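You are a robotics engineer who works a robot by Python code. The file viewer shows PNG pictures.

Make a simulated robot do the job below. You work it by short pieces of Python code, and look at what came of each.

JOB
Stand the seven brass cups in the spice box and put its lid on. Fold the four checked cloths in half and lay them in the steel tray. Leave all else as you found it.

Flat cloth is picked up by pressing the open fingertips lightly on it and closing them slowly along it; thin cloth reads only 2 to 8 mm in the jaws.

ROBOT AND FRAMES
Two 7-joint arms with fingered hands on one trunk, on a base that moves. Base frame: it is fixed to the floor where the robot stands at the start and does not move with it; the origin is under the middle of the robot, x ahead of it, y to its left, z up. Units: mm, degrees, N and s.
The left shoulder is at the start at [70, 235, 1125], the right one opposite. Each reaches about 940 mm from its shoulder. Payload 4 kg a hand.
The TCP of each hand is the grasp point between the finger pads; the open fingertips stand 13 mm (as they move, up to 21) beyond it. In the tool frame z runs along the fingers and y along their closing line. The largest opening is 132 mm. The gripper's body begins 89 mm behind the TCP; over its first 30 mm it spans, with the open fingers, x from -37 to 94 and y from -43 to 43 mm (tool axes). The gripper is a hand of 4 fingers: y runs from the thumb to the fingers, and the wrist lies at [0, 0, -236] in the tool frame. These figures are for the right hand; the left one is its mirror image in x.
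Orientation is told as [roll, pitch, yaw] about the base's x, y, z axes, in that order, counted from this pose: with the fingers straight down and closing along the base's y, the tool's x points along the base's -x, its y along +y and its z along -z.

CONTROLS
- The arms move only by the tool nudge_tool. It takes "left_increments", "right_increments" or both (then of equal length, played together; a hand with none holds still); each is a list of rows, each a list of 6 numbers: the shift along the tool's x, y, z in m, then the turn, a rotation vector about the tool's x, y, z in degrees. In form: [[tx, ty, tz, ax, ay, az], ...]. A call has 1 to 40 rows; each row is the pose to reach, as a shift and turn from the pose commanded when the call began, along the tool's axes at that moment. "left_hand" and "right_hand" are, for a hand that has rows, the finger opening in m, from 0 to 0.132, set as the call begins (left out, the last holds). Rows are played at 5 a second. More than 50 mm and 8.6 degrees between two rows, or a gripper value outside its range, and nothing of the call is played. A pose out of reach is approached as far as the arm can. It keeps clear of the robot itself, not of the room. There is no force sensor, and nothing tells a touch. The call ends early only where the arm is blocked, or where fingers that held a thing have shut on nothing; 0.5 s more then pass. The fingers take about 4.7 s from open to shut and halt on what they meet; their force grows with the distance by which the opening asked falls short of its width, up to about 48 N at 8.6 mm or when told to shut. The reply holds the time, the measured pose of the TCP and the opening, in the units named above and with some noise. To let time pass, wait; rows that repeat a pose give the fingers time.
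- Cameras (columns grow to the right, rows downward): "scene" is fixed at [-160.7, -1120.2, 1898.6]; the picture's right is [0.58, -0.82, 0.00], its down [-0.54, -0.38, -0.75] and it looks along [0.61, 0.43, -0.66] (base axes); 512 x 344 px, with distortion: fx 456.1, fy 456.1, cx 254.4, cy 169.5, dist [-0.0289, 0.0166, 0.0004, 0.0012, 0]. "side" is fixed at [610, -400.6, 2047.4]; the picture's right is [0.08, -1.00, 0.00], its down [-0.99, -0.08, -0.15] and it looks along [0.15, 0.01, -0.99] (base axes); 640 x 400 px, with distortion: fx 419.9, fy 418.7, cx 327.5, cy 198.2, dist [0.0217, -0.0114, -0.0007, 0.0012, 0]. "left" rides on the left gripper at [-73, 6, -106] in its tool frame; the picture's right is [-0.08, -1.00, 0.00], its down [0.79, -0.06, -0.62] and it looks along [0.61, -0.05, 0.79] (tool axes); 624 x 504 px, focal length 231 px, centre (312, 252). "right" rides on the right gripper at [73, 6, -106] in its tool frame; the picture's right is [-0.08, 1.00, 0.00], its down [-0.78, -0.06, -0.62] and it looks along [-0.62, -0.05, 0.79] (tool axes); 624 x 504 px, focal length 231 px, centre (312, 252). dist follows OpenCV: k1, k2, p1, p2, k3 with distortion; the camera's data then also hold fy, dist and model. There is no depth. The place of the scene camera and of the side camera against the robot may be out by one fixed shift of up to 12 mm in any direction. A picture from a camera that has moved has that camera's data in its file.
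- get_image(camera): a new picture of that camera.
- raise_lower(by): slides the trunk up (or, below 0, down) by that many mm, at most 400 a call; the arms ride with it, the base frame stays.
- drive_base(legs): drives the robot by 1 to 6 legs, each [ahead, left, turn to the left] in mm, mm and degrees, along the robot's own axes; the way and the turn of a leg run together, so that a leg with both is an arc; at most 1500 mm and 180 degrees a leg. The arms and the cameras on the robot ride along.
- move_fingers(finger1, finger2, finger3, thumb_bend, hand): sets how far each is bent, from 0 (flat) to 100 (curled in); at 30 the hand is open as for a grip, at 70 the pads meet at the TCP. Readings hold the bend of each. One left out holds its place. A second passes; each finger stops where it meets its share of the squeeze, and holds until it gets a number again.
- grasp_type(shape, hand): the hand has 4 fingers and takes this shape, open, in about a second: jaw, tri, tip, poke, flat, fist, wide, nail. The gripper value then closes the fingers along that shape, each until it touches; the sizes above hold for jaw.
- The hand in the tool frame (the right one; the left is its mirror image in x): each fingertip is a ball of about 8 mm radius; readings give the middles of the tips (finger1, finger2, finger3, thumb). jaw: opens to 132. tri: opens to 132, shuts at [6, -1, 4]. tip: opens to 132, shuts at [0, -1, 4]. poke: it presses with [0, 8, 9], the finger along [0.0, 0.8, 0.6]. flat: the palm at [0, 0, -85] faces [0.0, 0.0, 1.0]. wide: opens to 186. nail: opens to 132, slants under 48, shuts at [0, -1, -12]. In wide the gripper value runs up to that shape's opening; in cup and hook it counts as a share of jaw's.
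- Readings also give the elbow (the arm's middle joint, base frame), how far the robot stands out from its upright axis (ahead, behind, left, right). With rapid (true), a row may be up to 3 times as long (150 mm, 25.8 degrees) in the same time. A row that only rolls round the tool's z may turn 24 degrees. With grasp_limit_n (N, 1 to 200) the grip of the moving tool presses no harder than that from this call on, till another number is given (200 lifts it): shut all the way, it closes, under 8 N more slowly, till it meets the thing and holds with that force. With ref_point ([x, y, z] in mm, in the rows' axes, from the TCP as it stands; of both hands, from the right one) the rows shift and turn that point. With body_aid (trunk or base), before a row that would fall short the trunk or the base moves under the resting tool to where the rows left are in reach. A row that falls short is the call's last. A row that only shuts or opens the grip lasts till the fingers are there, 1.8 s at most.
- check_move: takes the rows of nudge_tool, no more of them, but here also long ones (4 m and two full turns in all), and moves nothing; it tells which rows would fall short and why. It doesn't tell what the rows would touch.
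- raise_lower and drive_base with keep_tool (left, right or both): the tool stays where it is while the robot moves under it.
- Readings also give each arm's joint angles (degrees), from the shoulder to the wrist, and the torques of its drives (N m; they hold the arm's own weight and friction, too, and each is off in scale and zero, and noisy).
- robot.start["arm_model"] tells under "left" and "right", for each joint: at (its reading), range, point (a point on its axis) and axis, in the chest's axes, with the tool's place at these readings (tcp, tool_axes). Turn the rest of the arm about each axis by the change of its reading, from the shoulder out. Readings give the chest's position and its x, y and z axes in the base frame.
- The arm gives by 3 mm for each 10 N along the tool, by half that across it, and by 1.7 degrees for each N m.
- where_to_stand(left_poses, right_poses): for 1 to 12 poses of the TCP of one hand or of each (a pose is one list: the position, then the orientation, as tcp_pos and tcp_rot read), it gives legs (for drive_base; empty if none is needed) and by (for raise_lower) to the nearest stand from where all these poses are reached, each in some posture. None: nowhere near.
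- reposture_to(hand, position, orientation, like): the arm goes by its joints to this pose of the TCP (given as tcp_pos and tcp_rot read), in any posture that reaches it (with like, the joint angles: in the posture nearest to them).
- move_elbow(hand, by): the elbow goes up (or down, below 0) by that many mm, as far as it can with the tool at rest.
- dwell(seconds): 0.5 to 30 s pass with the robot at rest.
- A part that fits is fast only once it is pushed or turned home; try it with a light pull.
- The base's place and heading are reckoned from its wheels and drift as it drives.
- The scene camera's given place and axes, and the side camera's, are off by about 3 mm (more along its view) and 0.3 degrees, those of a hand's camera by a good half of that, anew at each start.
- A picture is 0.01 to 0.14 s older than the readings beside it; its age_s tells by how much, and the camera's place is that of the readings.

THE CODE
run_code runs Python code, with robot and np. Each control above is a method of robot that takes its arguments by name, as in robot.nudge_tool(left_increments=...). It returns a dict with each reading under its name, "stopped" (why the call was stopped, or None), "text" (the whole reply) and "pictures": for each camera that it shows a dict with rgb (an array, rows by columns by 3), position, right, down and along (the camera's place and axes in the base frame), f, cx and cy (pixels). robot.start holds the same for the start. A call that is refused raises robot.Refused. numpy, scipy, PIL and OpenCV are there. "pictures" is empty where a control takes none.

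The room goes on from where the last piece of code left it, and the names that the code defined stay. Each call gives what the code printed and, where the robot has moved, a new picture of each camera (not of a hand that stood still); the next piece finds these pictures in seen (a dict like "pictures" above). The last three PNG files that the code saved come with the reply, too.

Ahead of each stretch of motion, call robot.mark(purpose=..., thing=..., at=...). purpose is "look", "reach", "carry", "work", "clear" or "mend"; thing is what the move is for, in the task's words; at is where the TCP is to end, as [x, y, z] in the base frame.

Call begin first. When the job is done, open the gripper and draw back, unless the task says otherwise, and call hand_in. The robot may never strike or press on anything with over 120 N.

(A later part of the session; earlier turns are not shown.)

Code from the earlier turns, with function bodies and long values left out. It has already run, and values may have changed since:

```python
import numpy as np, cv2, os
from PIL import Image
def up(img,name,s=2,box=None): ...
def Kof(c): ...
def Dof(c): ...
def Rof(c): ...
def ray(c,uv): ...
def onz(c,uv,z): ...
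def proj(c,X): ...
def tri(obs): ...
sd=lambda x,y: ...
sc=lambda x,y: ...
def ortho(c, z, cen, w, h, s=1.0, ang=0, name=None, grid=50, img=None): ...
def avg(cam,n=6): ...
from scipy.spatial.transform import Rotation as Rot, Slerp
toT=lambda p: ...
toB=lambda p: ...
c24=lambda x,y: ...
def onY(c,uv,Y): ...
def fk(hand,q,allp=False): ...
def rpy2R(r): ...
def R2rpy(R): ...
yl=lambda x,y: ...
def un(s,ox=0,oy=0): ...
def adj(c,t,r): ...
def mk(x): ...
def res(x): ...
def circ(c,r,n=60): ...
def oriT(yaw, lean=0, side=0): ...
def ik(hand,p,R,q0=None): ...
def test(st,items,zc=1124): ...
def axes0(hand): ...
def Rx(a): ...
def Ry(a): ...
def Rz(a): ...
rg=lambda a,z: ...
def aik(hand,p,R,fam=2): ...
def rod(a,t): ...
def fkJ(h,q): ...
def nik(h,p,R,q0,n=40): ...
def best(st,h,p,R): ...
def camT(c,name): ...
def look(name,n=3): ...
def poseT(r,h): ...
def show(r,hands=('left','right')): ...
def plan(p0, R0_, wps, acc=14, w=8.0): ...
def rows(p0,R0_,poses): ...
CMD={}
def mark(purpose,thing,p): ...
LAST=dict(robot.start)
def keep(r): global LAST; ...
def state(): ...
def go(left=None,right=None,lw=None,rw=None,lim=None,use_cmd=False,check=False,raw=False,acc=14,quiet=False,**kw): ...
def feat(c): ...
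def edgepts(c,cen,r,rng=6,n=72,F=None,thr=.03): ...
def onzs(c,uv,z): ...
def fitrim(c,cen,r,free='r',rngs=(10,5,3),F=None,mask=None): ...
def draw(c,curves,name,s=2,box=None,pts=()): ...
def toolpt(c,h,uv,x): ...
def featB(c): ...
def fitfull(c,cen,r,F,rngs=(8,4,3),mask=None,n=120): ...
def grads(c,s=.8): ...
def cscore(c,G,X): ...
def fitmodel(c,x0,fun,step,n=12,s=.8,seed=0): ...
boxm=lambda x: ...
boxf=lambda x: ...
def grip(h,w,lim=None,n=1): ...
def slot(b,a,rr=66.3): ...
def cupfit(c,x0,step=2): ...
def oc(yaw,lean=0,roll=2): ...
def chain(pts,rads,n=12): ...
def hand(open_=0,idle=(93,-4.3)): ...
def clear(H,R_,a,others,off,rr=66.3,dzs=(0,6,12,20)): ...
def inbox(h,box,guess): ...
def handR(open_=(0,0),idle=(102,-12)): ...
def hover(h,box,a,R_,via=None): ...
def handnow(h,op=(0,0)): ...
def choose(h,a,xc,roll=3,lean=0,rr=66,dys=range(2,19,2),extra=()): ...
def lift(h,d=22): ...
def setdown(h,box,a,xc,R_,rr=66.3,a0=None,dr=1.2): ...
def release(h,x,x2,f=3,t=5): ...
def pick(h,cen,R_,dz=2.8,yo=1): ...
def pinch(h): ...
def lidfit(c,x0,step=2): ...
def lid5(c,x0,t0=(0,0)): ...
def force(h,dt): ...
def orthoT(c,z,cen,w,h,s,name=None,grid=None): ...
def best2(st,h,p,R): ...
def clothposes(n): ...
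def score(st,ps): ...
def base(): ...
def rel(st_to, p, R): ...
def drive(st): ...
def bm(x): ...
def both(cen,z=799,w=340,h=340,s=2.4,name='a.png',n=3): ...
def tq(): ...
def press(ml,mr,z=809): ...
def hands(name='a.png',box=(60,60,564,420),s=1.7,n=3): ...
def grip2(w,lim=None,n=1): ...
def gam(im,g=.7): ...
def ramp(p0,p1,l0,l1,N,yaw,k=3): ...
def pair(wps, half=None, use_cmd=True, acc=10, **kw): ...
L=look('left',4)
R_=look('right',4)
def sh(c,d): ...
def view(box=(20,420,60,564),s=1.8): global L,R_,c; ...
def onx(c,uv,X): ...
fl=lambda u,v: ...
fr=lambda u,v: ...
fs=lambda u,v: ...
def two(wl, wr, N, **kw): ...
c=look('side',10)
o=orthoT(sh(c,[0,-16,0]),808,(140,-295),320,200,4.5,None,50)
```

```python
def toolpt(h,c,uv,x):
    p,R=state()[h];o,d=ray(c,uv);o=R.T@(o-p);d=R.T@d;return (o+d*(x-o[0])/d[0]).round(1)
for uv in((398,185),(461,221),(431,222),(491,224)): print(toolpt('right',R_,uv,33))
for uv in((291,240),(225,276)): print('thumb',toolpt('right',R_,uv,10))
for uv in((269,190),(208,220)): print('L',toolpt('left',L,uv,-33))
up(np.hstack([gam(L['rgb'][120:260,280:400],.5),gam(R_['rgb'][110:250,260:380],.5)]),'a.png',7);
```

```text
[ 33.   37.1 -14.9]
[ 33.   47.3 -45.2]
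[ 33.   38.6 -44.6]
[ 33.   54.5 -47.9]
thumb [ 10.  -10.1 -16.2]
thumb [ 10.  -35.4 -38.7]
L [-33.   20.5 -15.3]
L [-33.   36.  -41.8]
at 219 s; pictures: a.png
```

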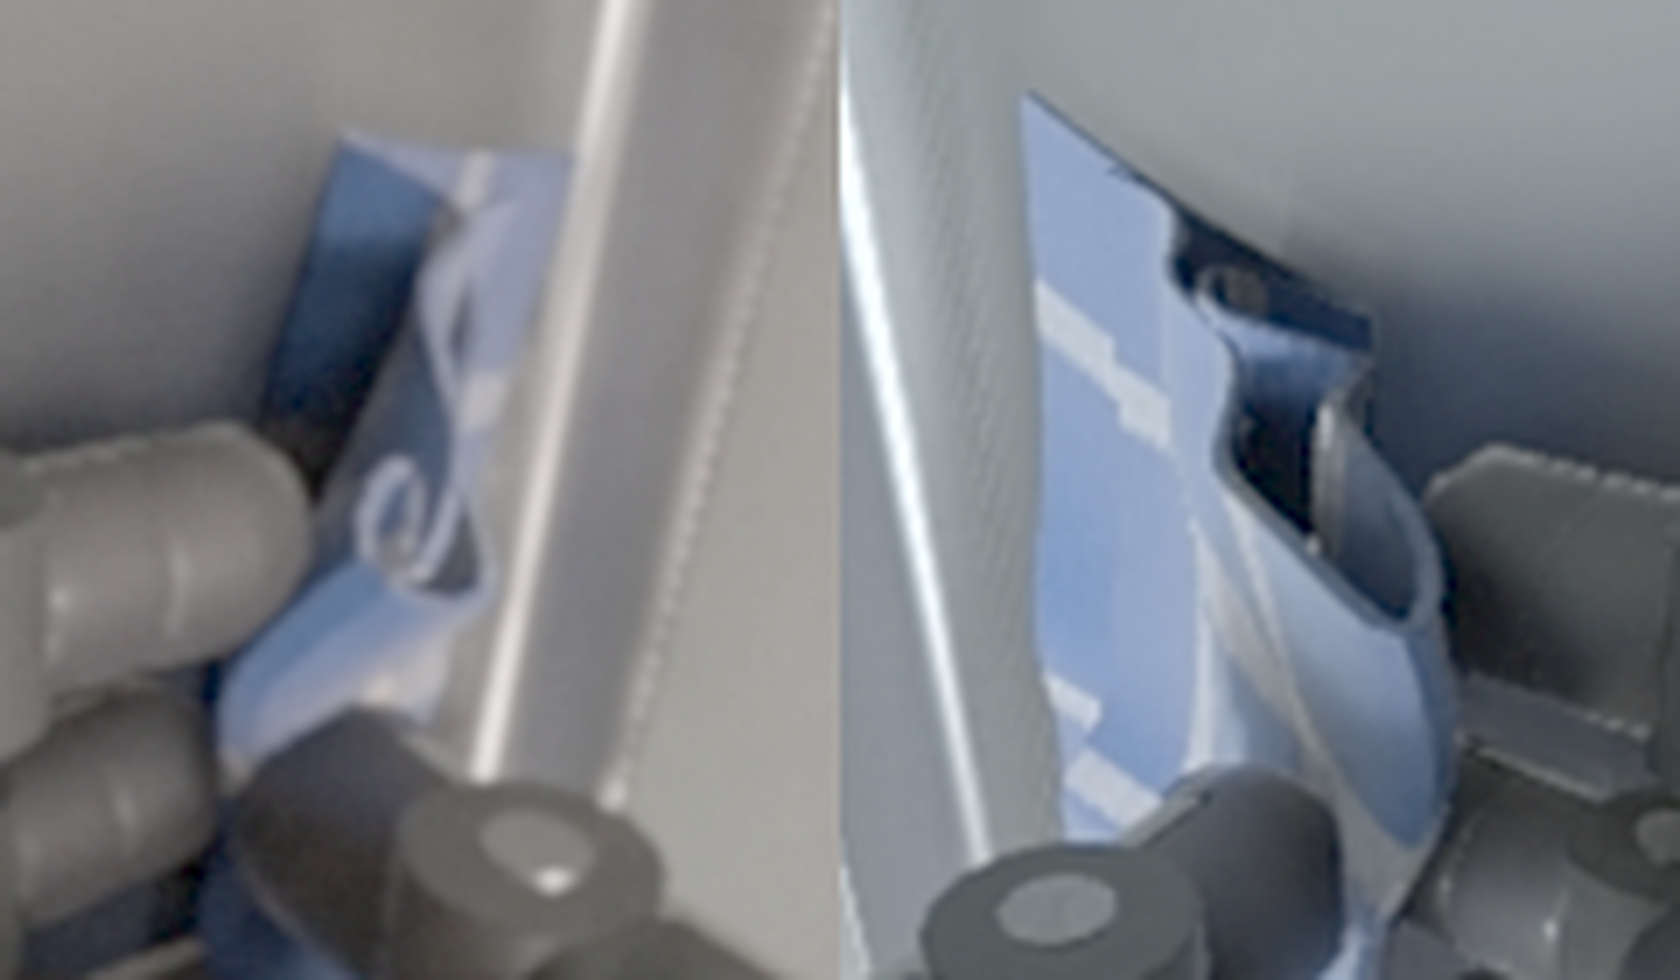

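```python
mark('clear','blue checked cloth',[25,-370,895])
Ra=oriT(90,56);Rb=oriT(90,50);Rc=oriT(90,40)
r=two([([113,-212,837],Ra),([92,-212,838],Ra),([68,-212,842],Rb),([45,-211,862],Rb),([25,-210,895],Rc)],[([86,-370,841],Ra),([74,-370,848],Ra),([58,-370,857],Rb),([42,-370,870],Rb),([25,-370,895],Rc)],17,lw=24,rw=28)
view();o=orthoT(sh(c,[0,-16,0]),806,(130,-295),320,220,4.5,None,50);Image.fromarray(gam(np.asarray(o),.6)).save('b.png')
```

```text
rows 17
t 221.9 stopped stopped in row 12 (right hand): the arm was blocked; the commanded pose is now the measured one chest [423.4, -786.6, 1358.2]
left [  65.9 -203.8  846.2] [-50.1   0.3  89.9] w 23.4 q [  70.    8. -120.   88.  -37.  -68.  -25.] el [-117.   58. 1223.]
right [  57.3 -341.7  865.9] [-50.9  -0.5  91. ] w 29.7 q [  61.   41. -117.  106.   18.  -63.  -86.] el [-201. -641. 1211.]
time_s: 221.9
left_tcp_pos: [963.2, -597.7, 846.2]
left_tcp_rot: [-50.1, 0.3, 110.5]
left_gripper_width: 23.4
left_shape: jaw
left_bend: [63.0, 63.0, 63.0, 63.0]
left_fingertips: [[-22.4, 20.4, 5.2], [0.2, 19.1, 4.9], [22.7, 19.8, 6.1], [0.3, -22.1, 4.2]]
left_joint angles: [69.6, 8.1, -119.6, 88.5, -36.6, -67.9, -25.4]
left_joint torques: [15.45, -3.2, 6.34, 3.94, 0.21, -0.26, -0.01]
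left_elbow:
at 222 s; pictures: scene, right, left, side, a.png, b.png
```

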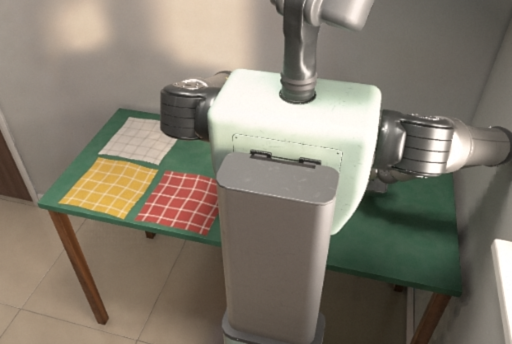

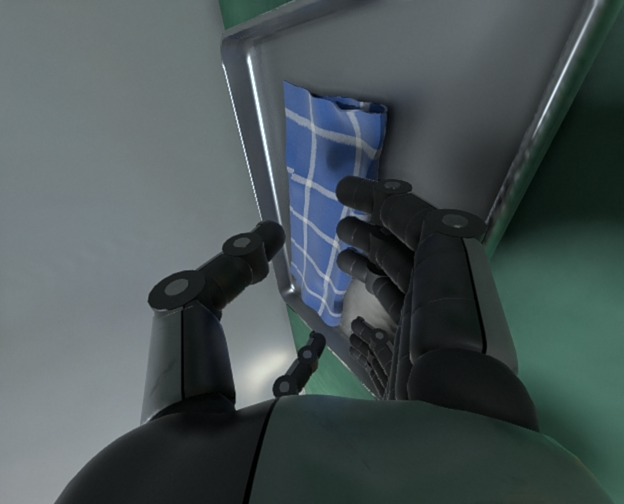

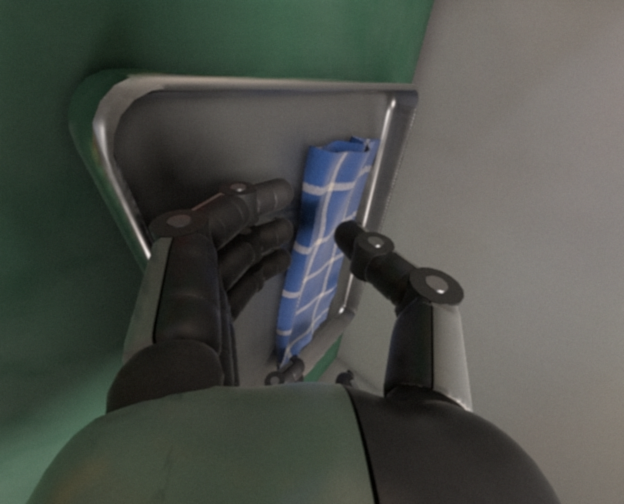

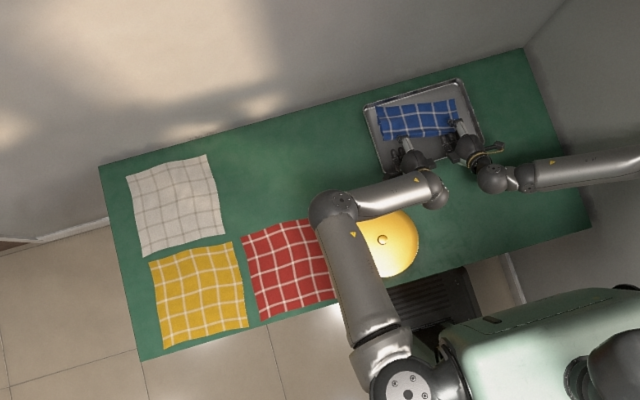

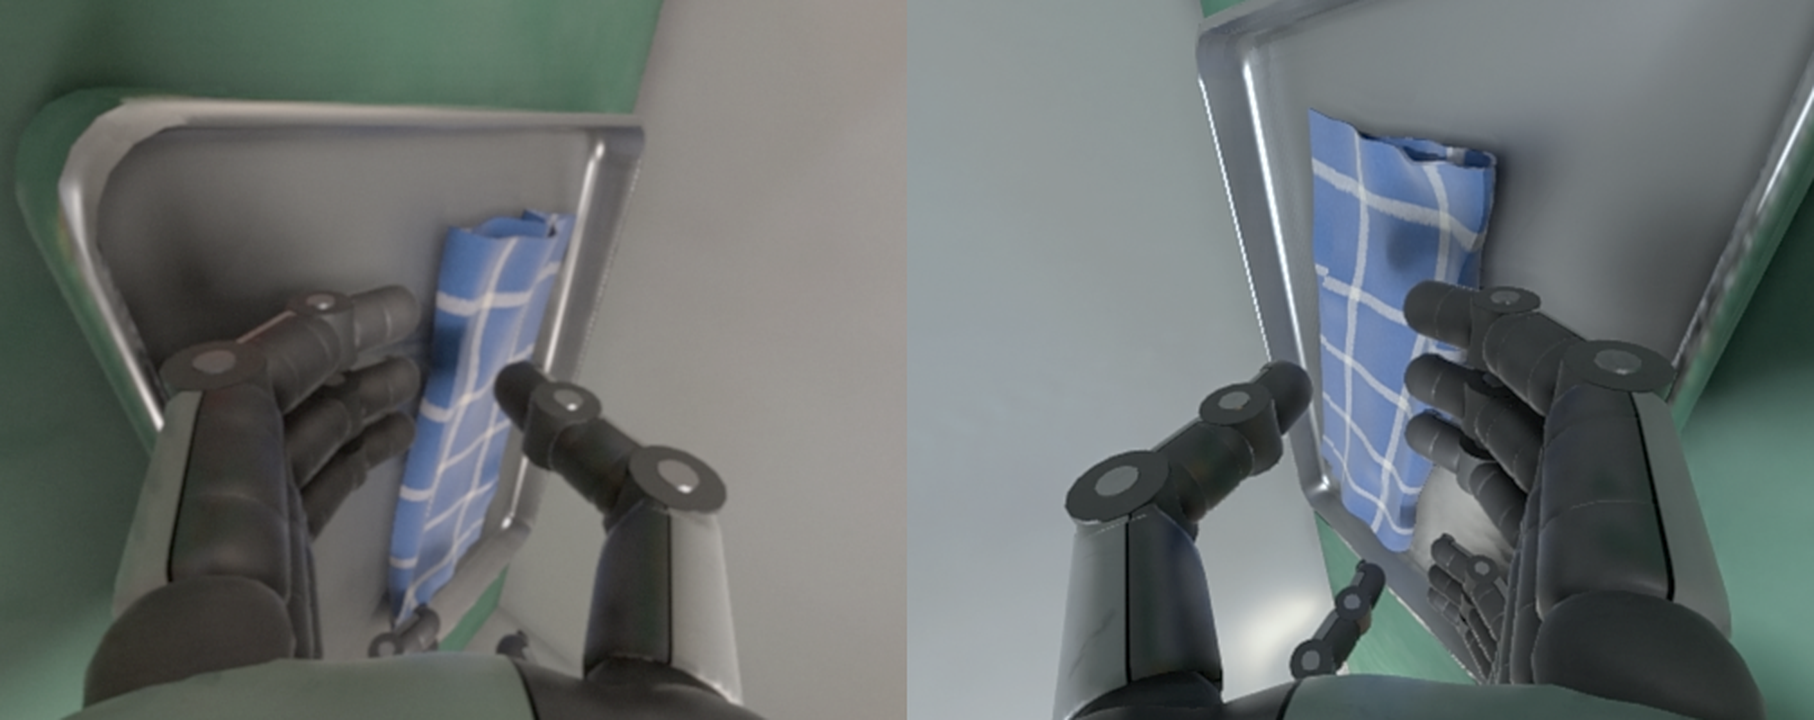

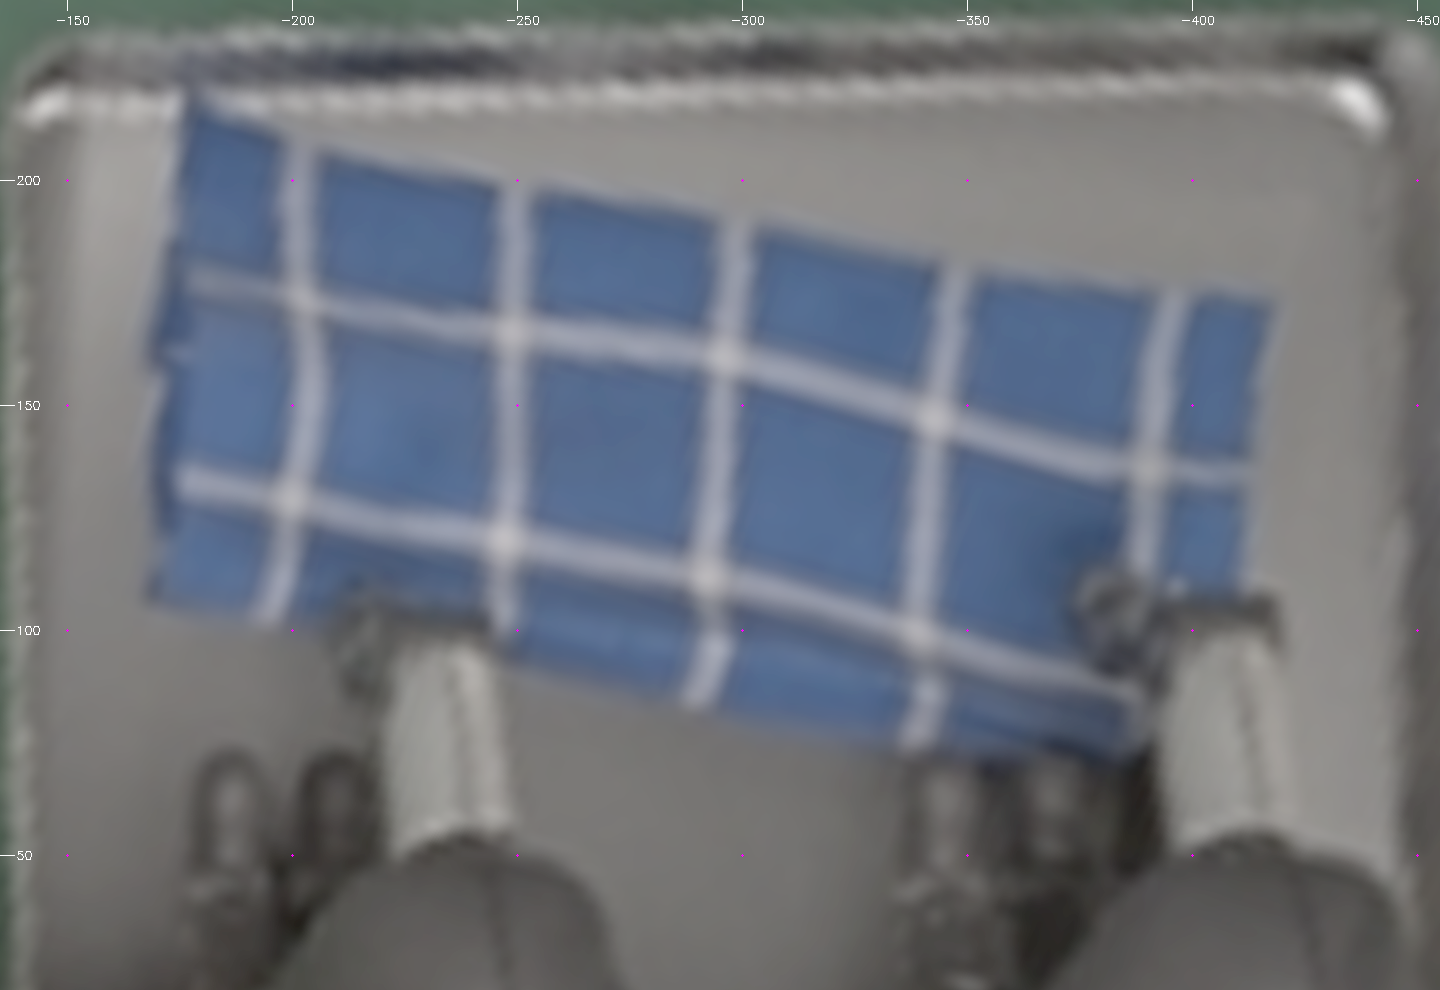

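```python
print(LAST['right_joint torques'],LAST['left_joint torques'])
mark('mend','right elbow off the wall',[75,-290,925])
r=go(left=[([72,-195,875],oriT(90,42),20,15),([75,-130,925],oriT(90,25),28)],right=[([72,-328,890],oriT(90,42),20,15),([75,-290,925],oriT(90,25),22)])
print(LAST['right_joint torques'],base())
view();o=orthoT(sh(c,[0,-16,0]),806,(120,-295),360,280,4,None,50);Image.fromarray(gam(np.asarray(o),.6)).save('b.png')
```

```text
[10.98, 5.12, 5.67, 3.91, 0.86, -0.03, -0.01] [15.45, -3.2, 6.34, 3.94, 0.21, -0.26, -0.01]
rows 7
t 223.6 stopped stopped in row 3 (right hand): the arm was blocked; the commanded pose is now the measured one chest [428.9, -794.1, 1358.1]
left [  68.7 -205.9  851.1] [-48.5  -0.1  89.7] w 23.4 q [  70.   10. -117.   90.  -38.  -67.  -26.] el [-118.   68. 1224.]
right [  62.3 -328.5  868.4] [-49.5  -0.7  90.9] w 29.7 q [  59.   40. -111.  106.   10.  -64.  -83.] el [-200. -634. 1202.]
time_s: 223.6
left_tcp_pos: [966.6, -598.7, 851.1]
left_tcp_rot: [-48.5, -0.1, 110.3]
left_gripper_width: 23.4
left_shape: jaw
left_bend: [63.0, 63.0, 63.0, 63.0]
left_fingertips: [[-22.4, 20.4, 5.2], [-0.4, 19.5, 5.8], [22.7, 19.8, 6.1], [0.3, -22.1, 4.2]]
left_joint angles: [69.6, 10.0, -117.1, 89.9, -38.2, -66.9, -26.5]
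left_joint torques: [16.01, -1.93, 7.47, 3.35, 0.08, -0.86, 0.06]
left_elbo
[13.04, 2.12, 5.9, 3.76, 0.92, -0.15, -0.07] [-507.6 -196.9   -0.4]
at 224 s; pictures: scene, right, left, side, a.png, b.png
```

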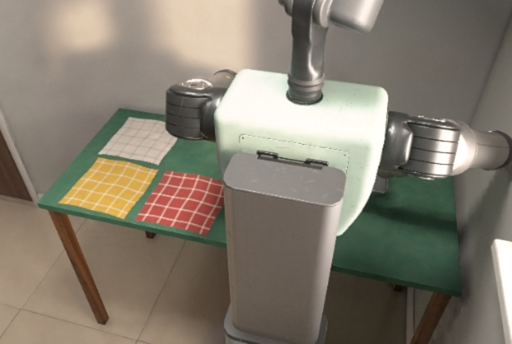

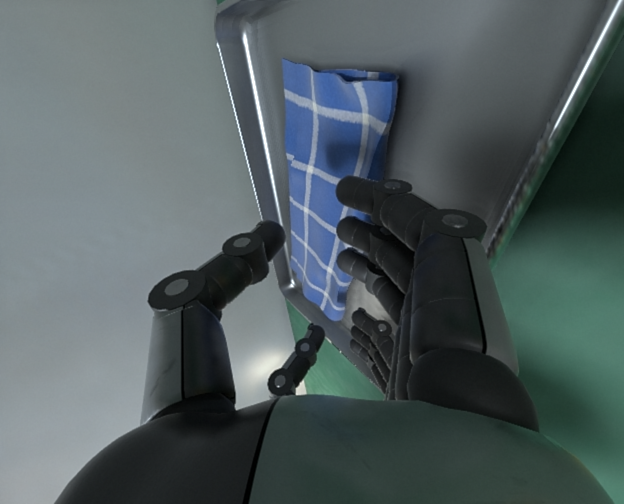

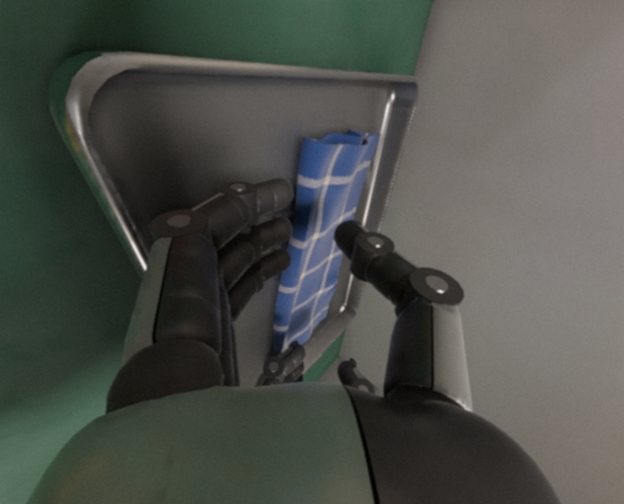

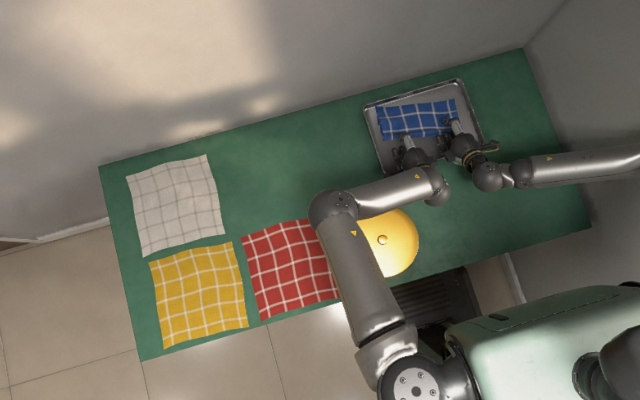

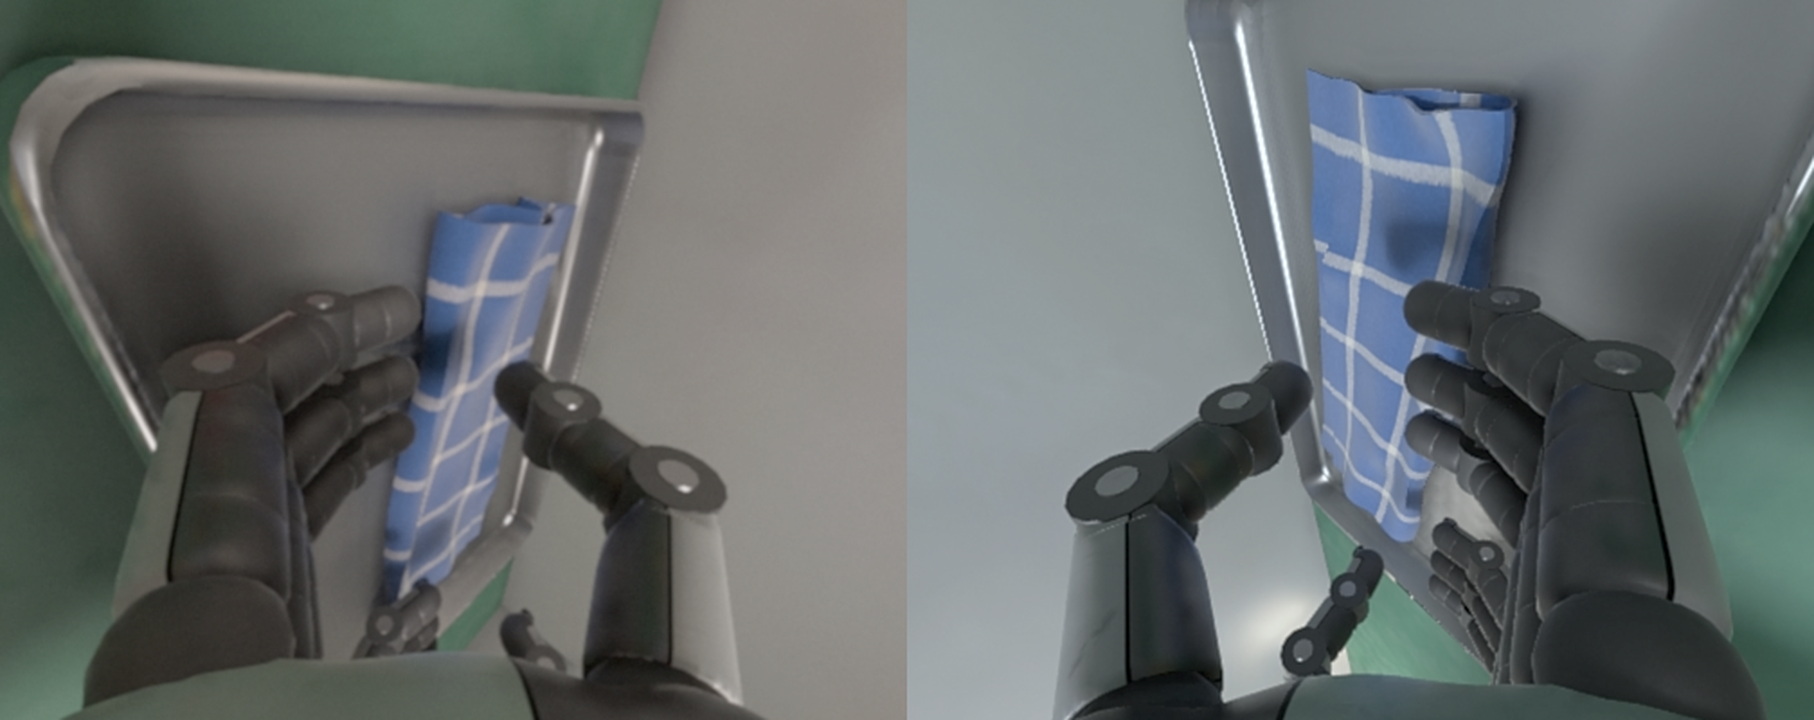

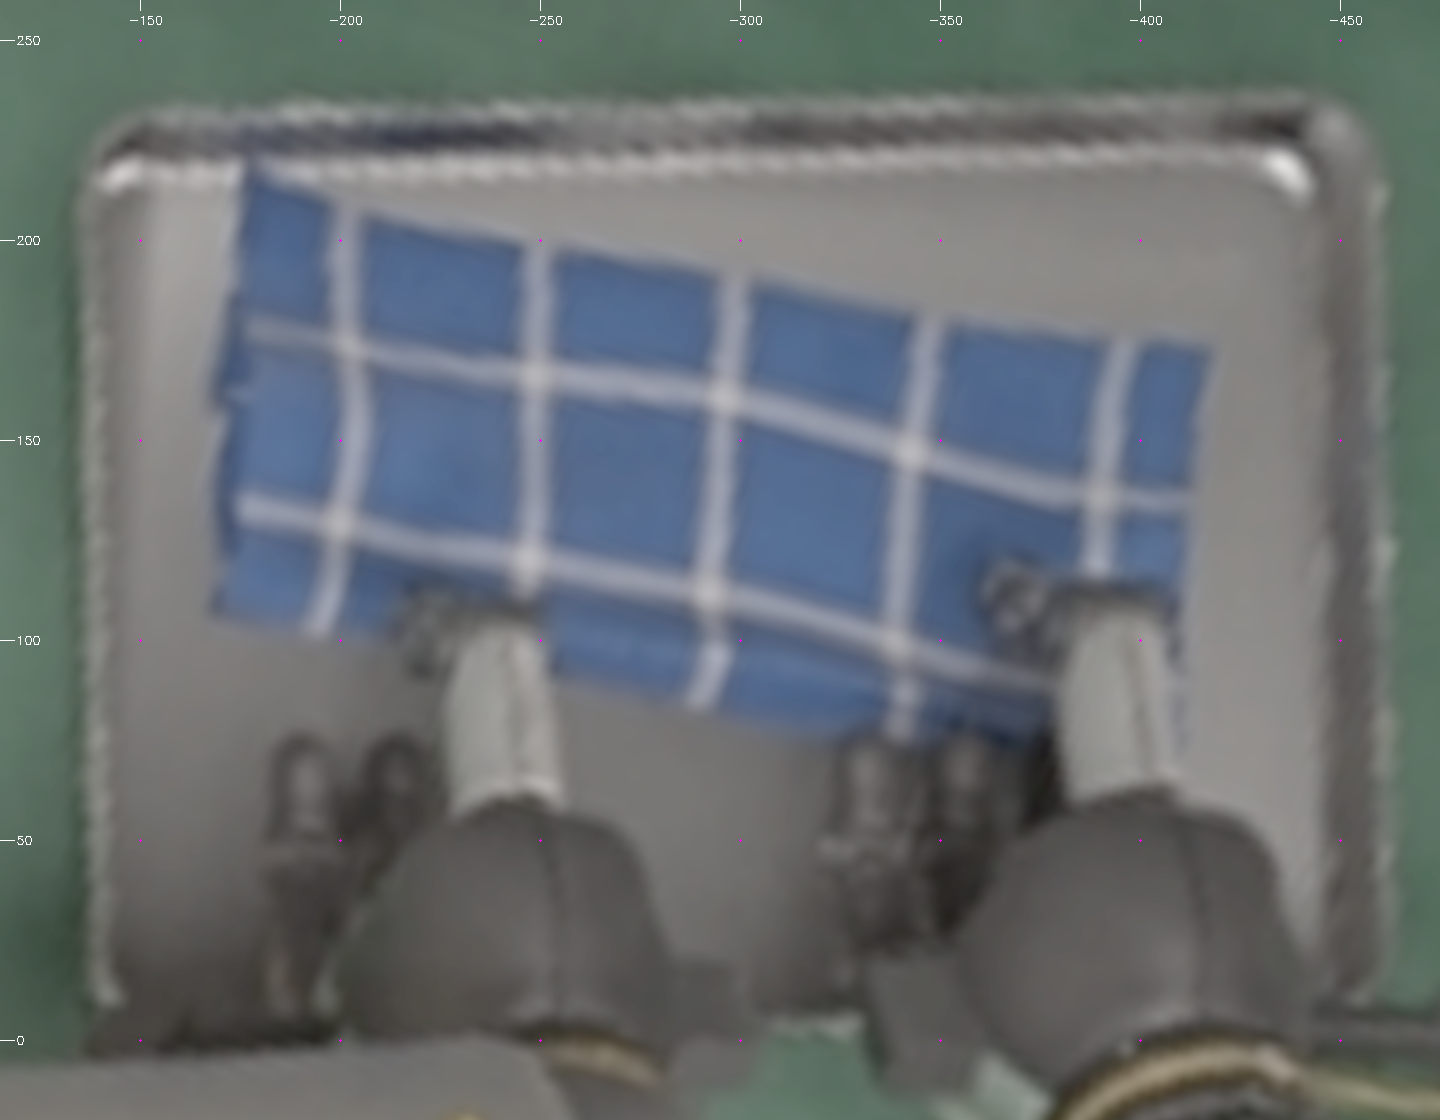

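```python
L=look('left',6);R_=look('right',6)
up(np.hstack([gam(L['rgb'][110:240,270:400],.55),gam(R_['rgb'][40:170,270:410],.55)]),'a.png',6.5)
both((130,-290),z=804,w=300,h=200,s=3,name='b.png')
```

```text
at 224 s; pictures: a.png, b.png
```

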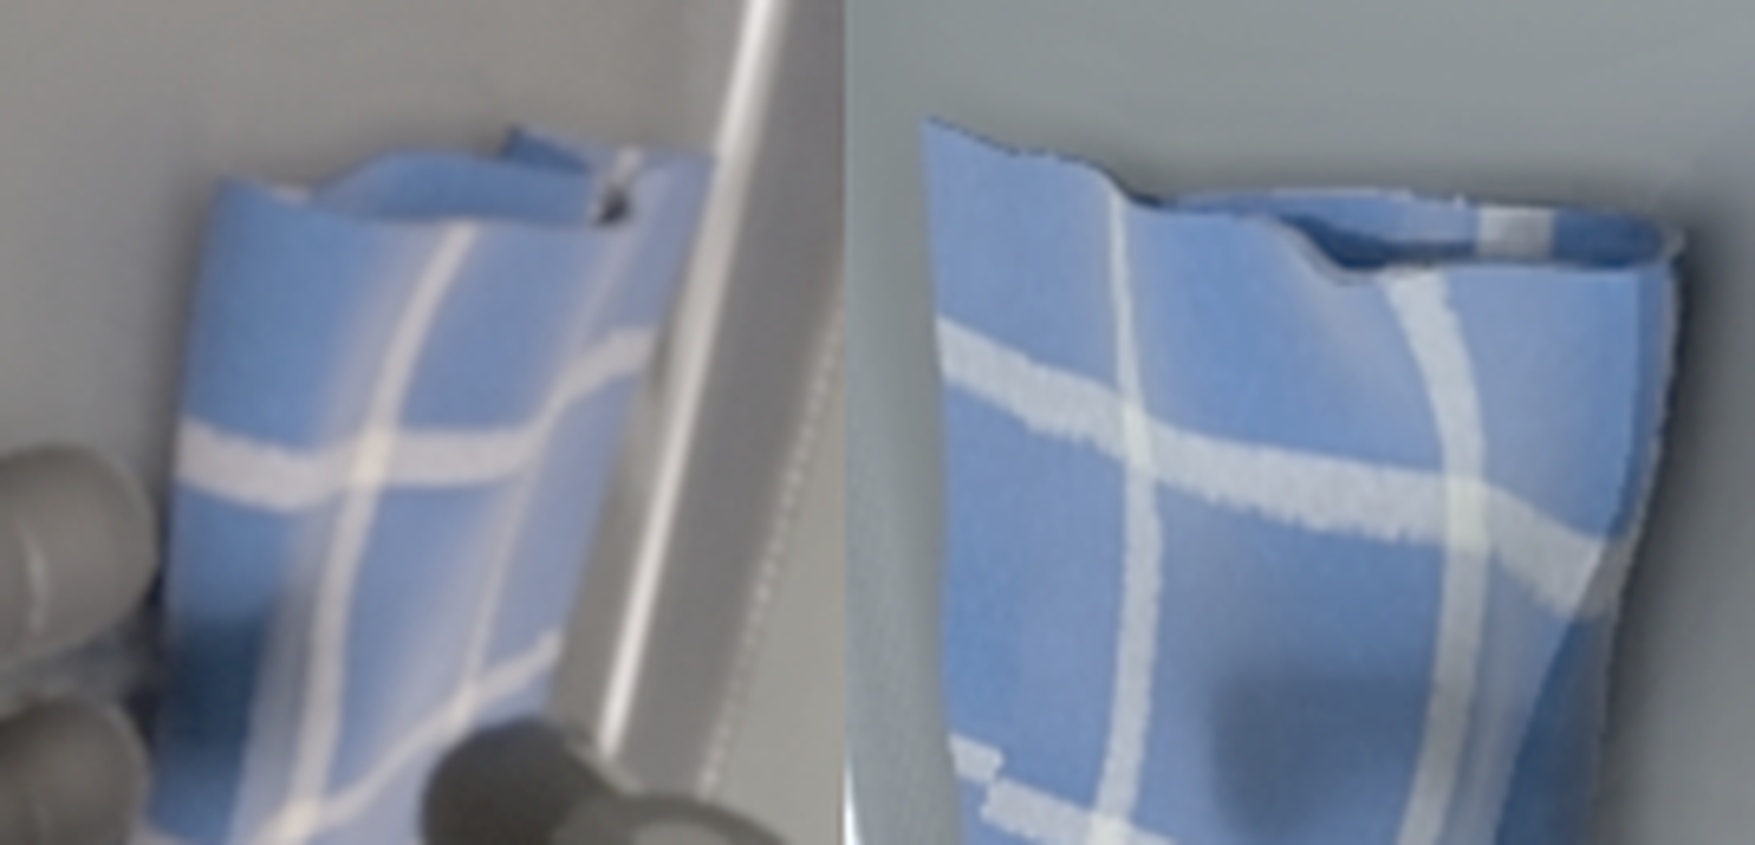

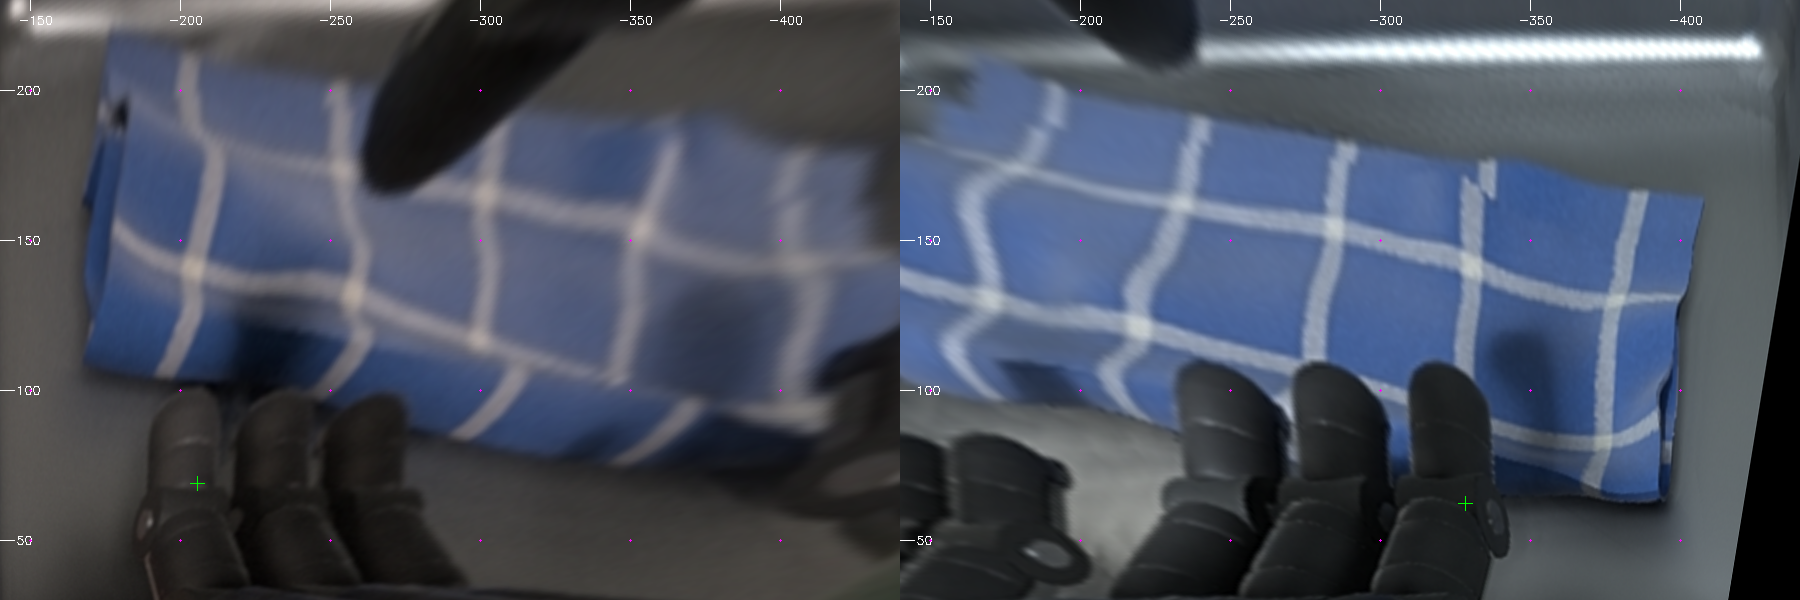

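```python
def elbow_out(st,h,p,R):
    # outermost elbow Y over the swivel circle
    Rh=Rz(np.radians(st[2]));o=np.array([st[0],st[1],st[3]])
    m,q,P_=nik(h,Rh.T@(np.array(p)-o),Rh.T@R,[90,25,-118,90,-55,0,-20],22)
    S,E,W=[Rh@P_[i]+o for i in(1,3,5)];a=(W-S)/np.linalg.norm(W-S);C=S+a*((E-S)@a);rr=np.linalg.norm(E-C)
    return round(m,1),round(C[1]-rr*np.sqrt(1-a[1]**2)),round(E[1])
print(elbow_out((-508,-196,0,1358),'right',[62,-328,868],oriT(90,49.5)),elbow_out((-508,-196,0,1358),'right',[180,-365,967],oriT(90,56)))
PS=[(180,945,40),(130,890,40),(75,836,40),(45,880,35)]
for st in [(-505,-190,0),(-540,-190,0),(-520,-130,0),(-505,-110,0),(-520,-130,-10),(-505,-90,-12),(-520,-90,-15),(-500,-50,-20),(-520,-50,-20)]:
    s4=(*st,1360)
    print(st,'L',[best2(s4,'left',[X,-190,z],oriT(90,l))[0] for X,z,l in PS],'R',[elbow_out(s4,'right',[X,-365,z],oriT(90,l))[:2] for X,z,l in PS])
```

```text
(np.float64(15.5), -635, -581) (np.float64(31.2), -645, -627)
(-505, -190, 0) L [31.9, 34.3, 35.4, 23.6] R [(np.float64(42.0), -619), (np.float64(39.2), -632), (np.float64(32.3), -641), (np.float64(35.3), -654)]
(-540, -190, 0) L [29.8, 32.5, 34.1, 27.6] R [(np.float64(42.8), -601), (np.float64(40.5), -616), (np.float64(35.2), -627), (np.float64(39.3), -643)]
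(-520, -130, 0) L [20.3, 22.3, 23.4, 22.7] R [(np.float64(42.8), -587), (np.float64(40.3), -600), (np.float64(34.7), -609), (np.float64(36.4), -627)]
(-505, -110, 0) L [17.5, 19.1, 19.9, 18.9] R [(np.float64(42.7), -585), (np.float64(40.0), -597), (np.float64(34.1), -604), (np.float64(33.8), -622)]
(-520, -130, -10) L [27.9, 29.8, 34.5, 19.7] R [(np.float64(43.5), -566), (np.float64(41.1), -583), (np.float64(36.5), -595), (np.float64(39.8), -614)]
(-505, -90, -12) L [24.6, 25.4, 28.3, 16.5] R [(np.float64(43.4), -551), (np.float64(41.1), -566), (np.float64(36.9), -577), (np.float64(39.9), -597)]
(-520, -90, -15) L [25.3, 26.2, 28.8, 17.4] R [(np.float64(44.2), -532), (np.float64(41.8), -551), (np.float64(38.2), -564), (np.float64(40.4), -585)]
(-500, -50, -20) L [21.1, 20.5, 20.6, 13.8] R [(np.float64(44.3), -508), (np.float64(42.0), -526), (np.float64(38.7), -539), (np.float64(40.6), -561)]
(-520, -50, -20) L [23.2, 23.3, 24.4, 15.7] R [(np.float64(42.8), -492), (np.float64(42.6), -513), (np.float64(39.5), -528), (np.float64(41.1), -551)]
at 224 s; pictures: none, as the robot has not moved
```

```python
stR=(-526,51,0)
Rb=oriT(90,-2)
pl,Rl=rel(stR,[-178,290,905],Rb);print(pl)
mark('reach','red checked cloth',pl)
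r=go(left=[([66,-195,915],oriT(90,35),25,35),([-60,-60,935],oriT(90,15),40,60),(pl,Rl,40)],lw=40)
mark('reach','red checked cloth',[44,-80,868])
r=drive(stR)
print(LAST['right_joint torques'])
```

```text
[-158.2   39.9  905. ]
rows 14
t 227.4 stopped None chest [426.7, -792.5, 1358.7]
left [-159.    40.3  903.9] [ 2.   0.  89.5] w 39.3 q [  82.   54. -111.  127.  -71.  -18.  -19.] el [-211.  298. 1316.]
t 229.7 stopped None chest [319.4, -562.5, 1358.9]
left [-181.4  296.6  903.4] [ 2.   0.1 90.2] w 39.3 q [  82.   54. -111.  127.  -71.  -18.  -19.] el [-236.  553. 1316.]
right [ 43.2 -68.2 869.2] [-49.5  -0.5  91.6] w 29.7 q [  59.   39. -111.  106.   10.  -64.  -83.] el [-214. -378. 1203.]
base [-529.6   52.7    0.2] None
[12.1, 1.64, 6.17, 3.17, 0.82, -0.14, -0.02]
at 230 s; pictures: scene, right, left, side
```

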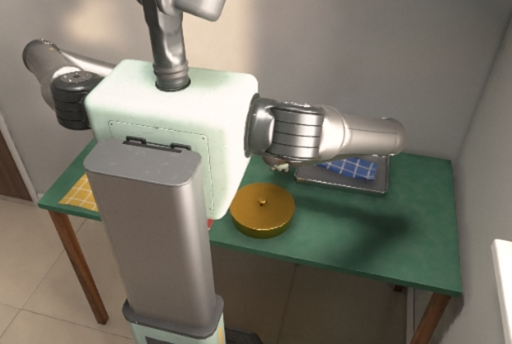

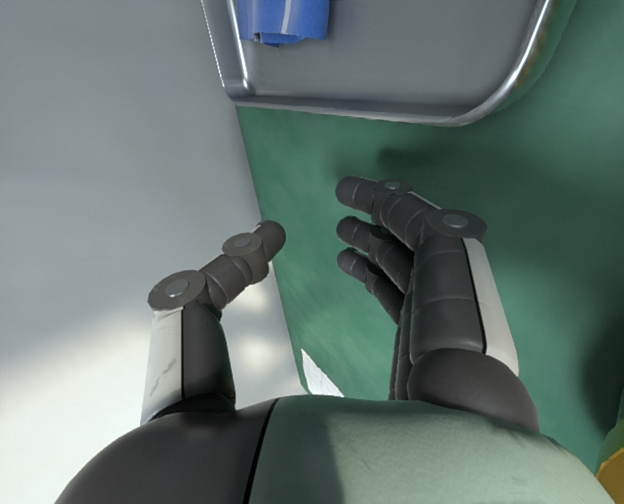

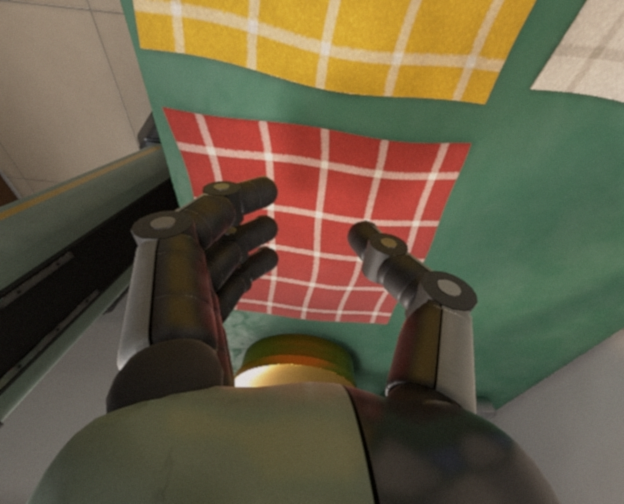

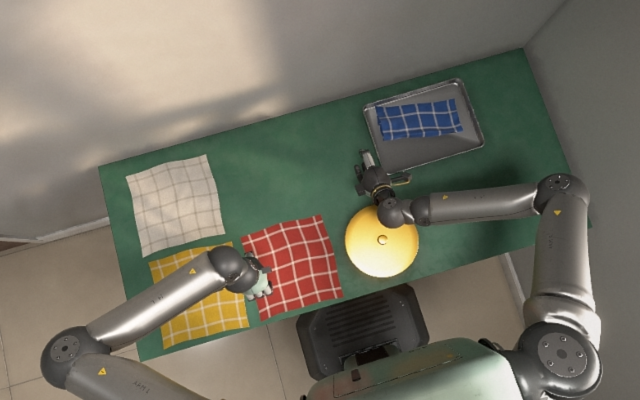

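```python
Rb=oriT(90,-2)
mark('reach','red checked cloth',[-183,116,875])
r=go(right=[([15,-20,915],oriT(90,30),30,40),([-150,105,915],oriT(90,3),40,40),([-183,116,875],Rb,25)],rw=40)
both((-180,205),name='a.png',s=2.6)
c=look('side',6);o=orthoT(sh(c,[0,-16,0]),806,(120,-295),360,280,3,None,50);Image.fromarray(gam(np.asarray(o),.6)).save('b.png')
```

```text
rows 13
t 234.4 stopped None chest [319.6, -562.6, 1359.7]
right [-182.6  114.3  874.5] [ 1.8 -0.1 89.9] w 41.2 q [  80.   -1. -112.  100.  -70.  -12.   11.] el [-118. -145. 1288.]
at 234 s; pictures: scene, right, side, a.png, b.png
```

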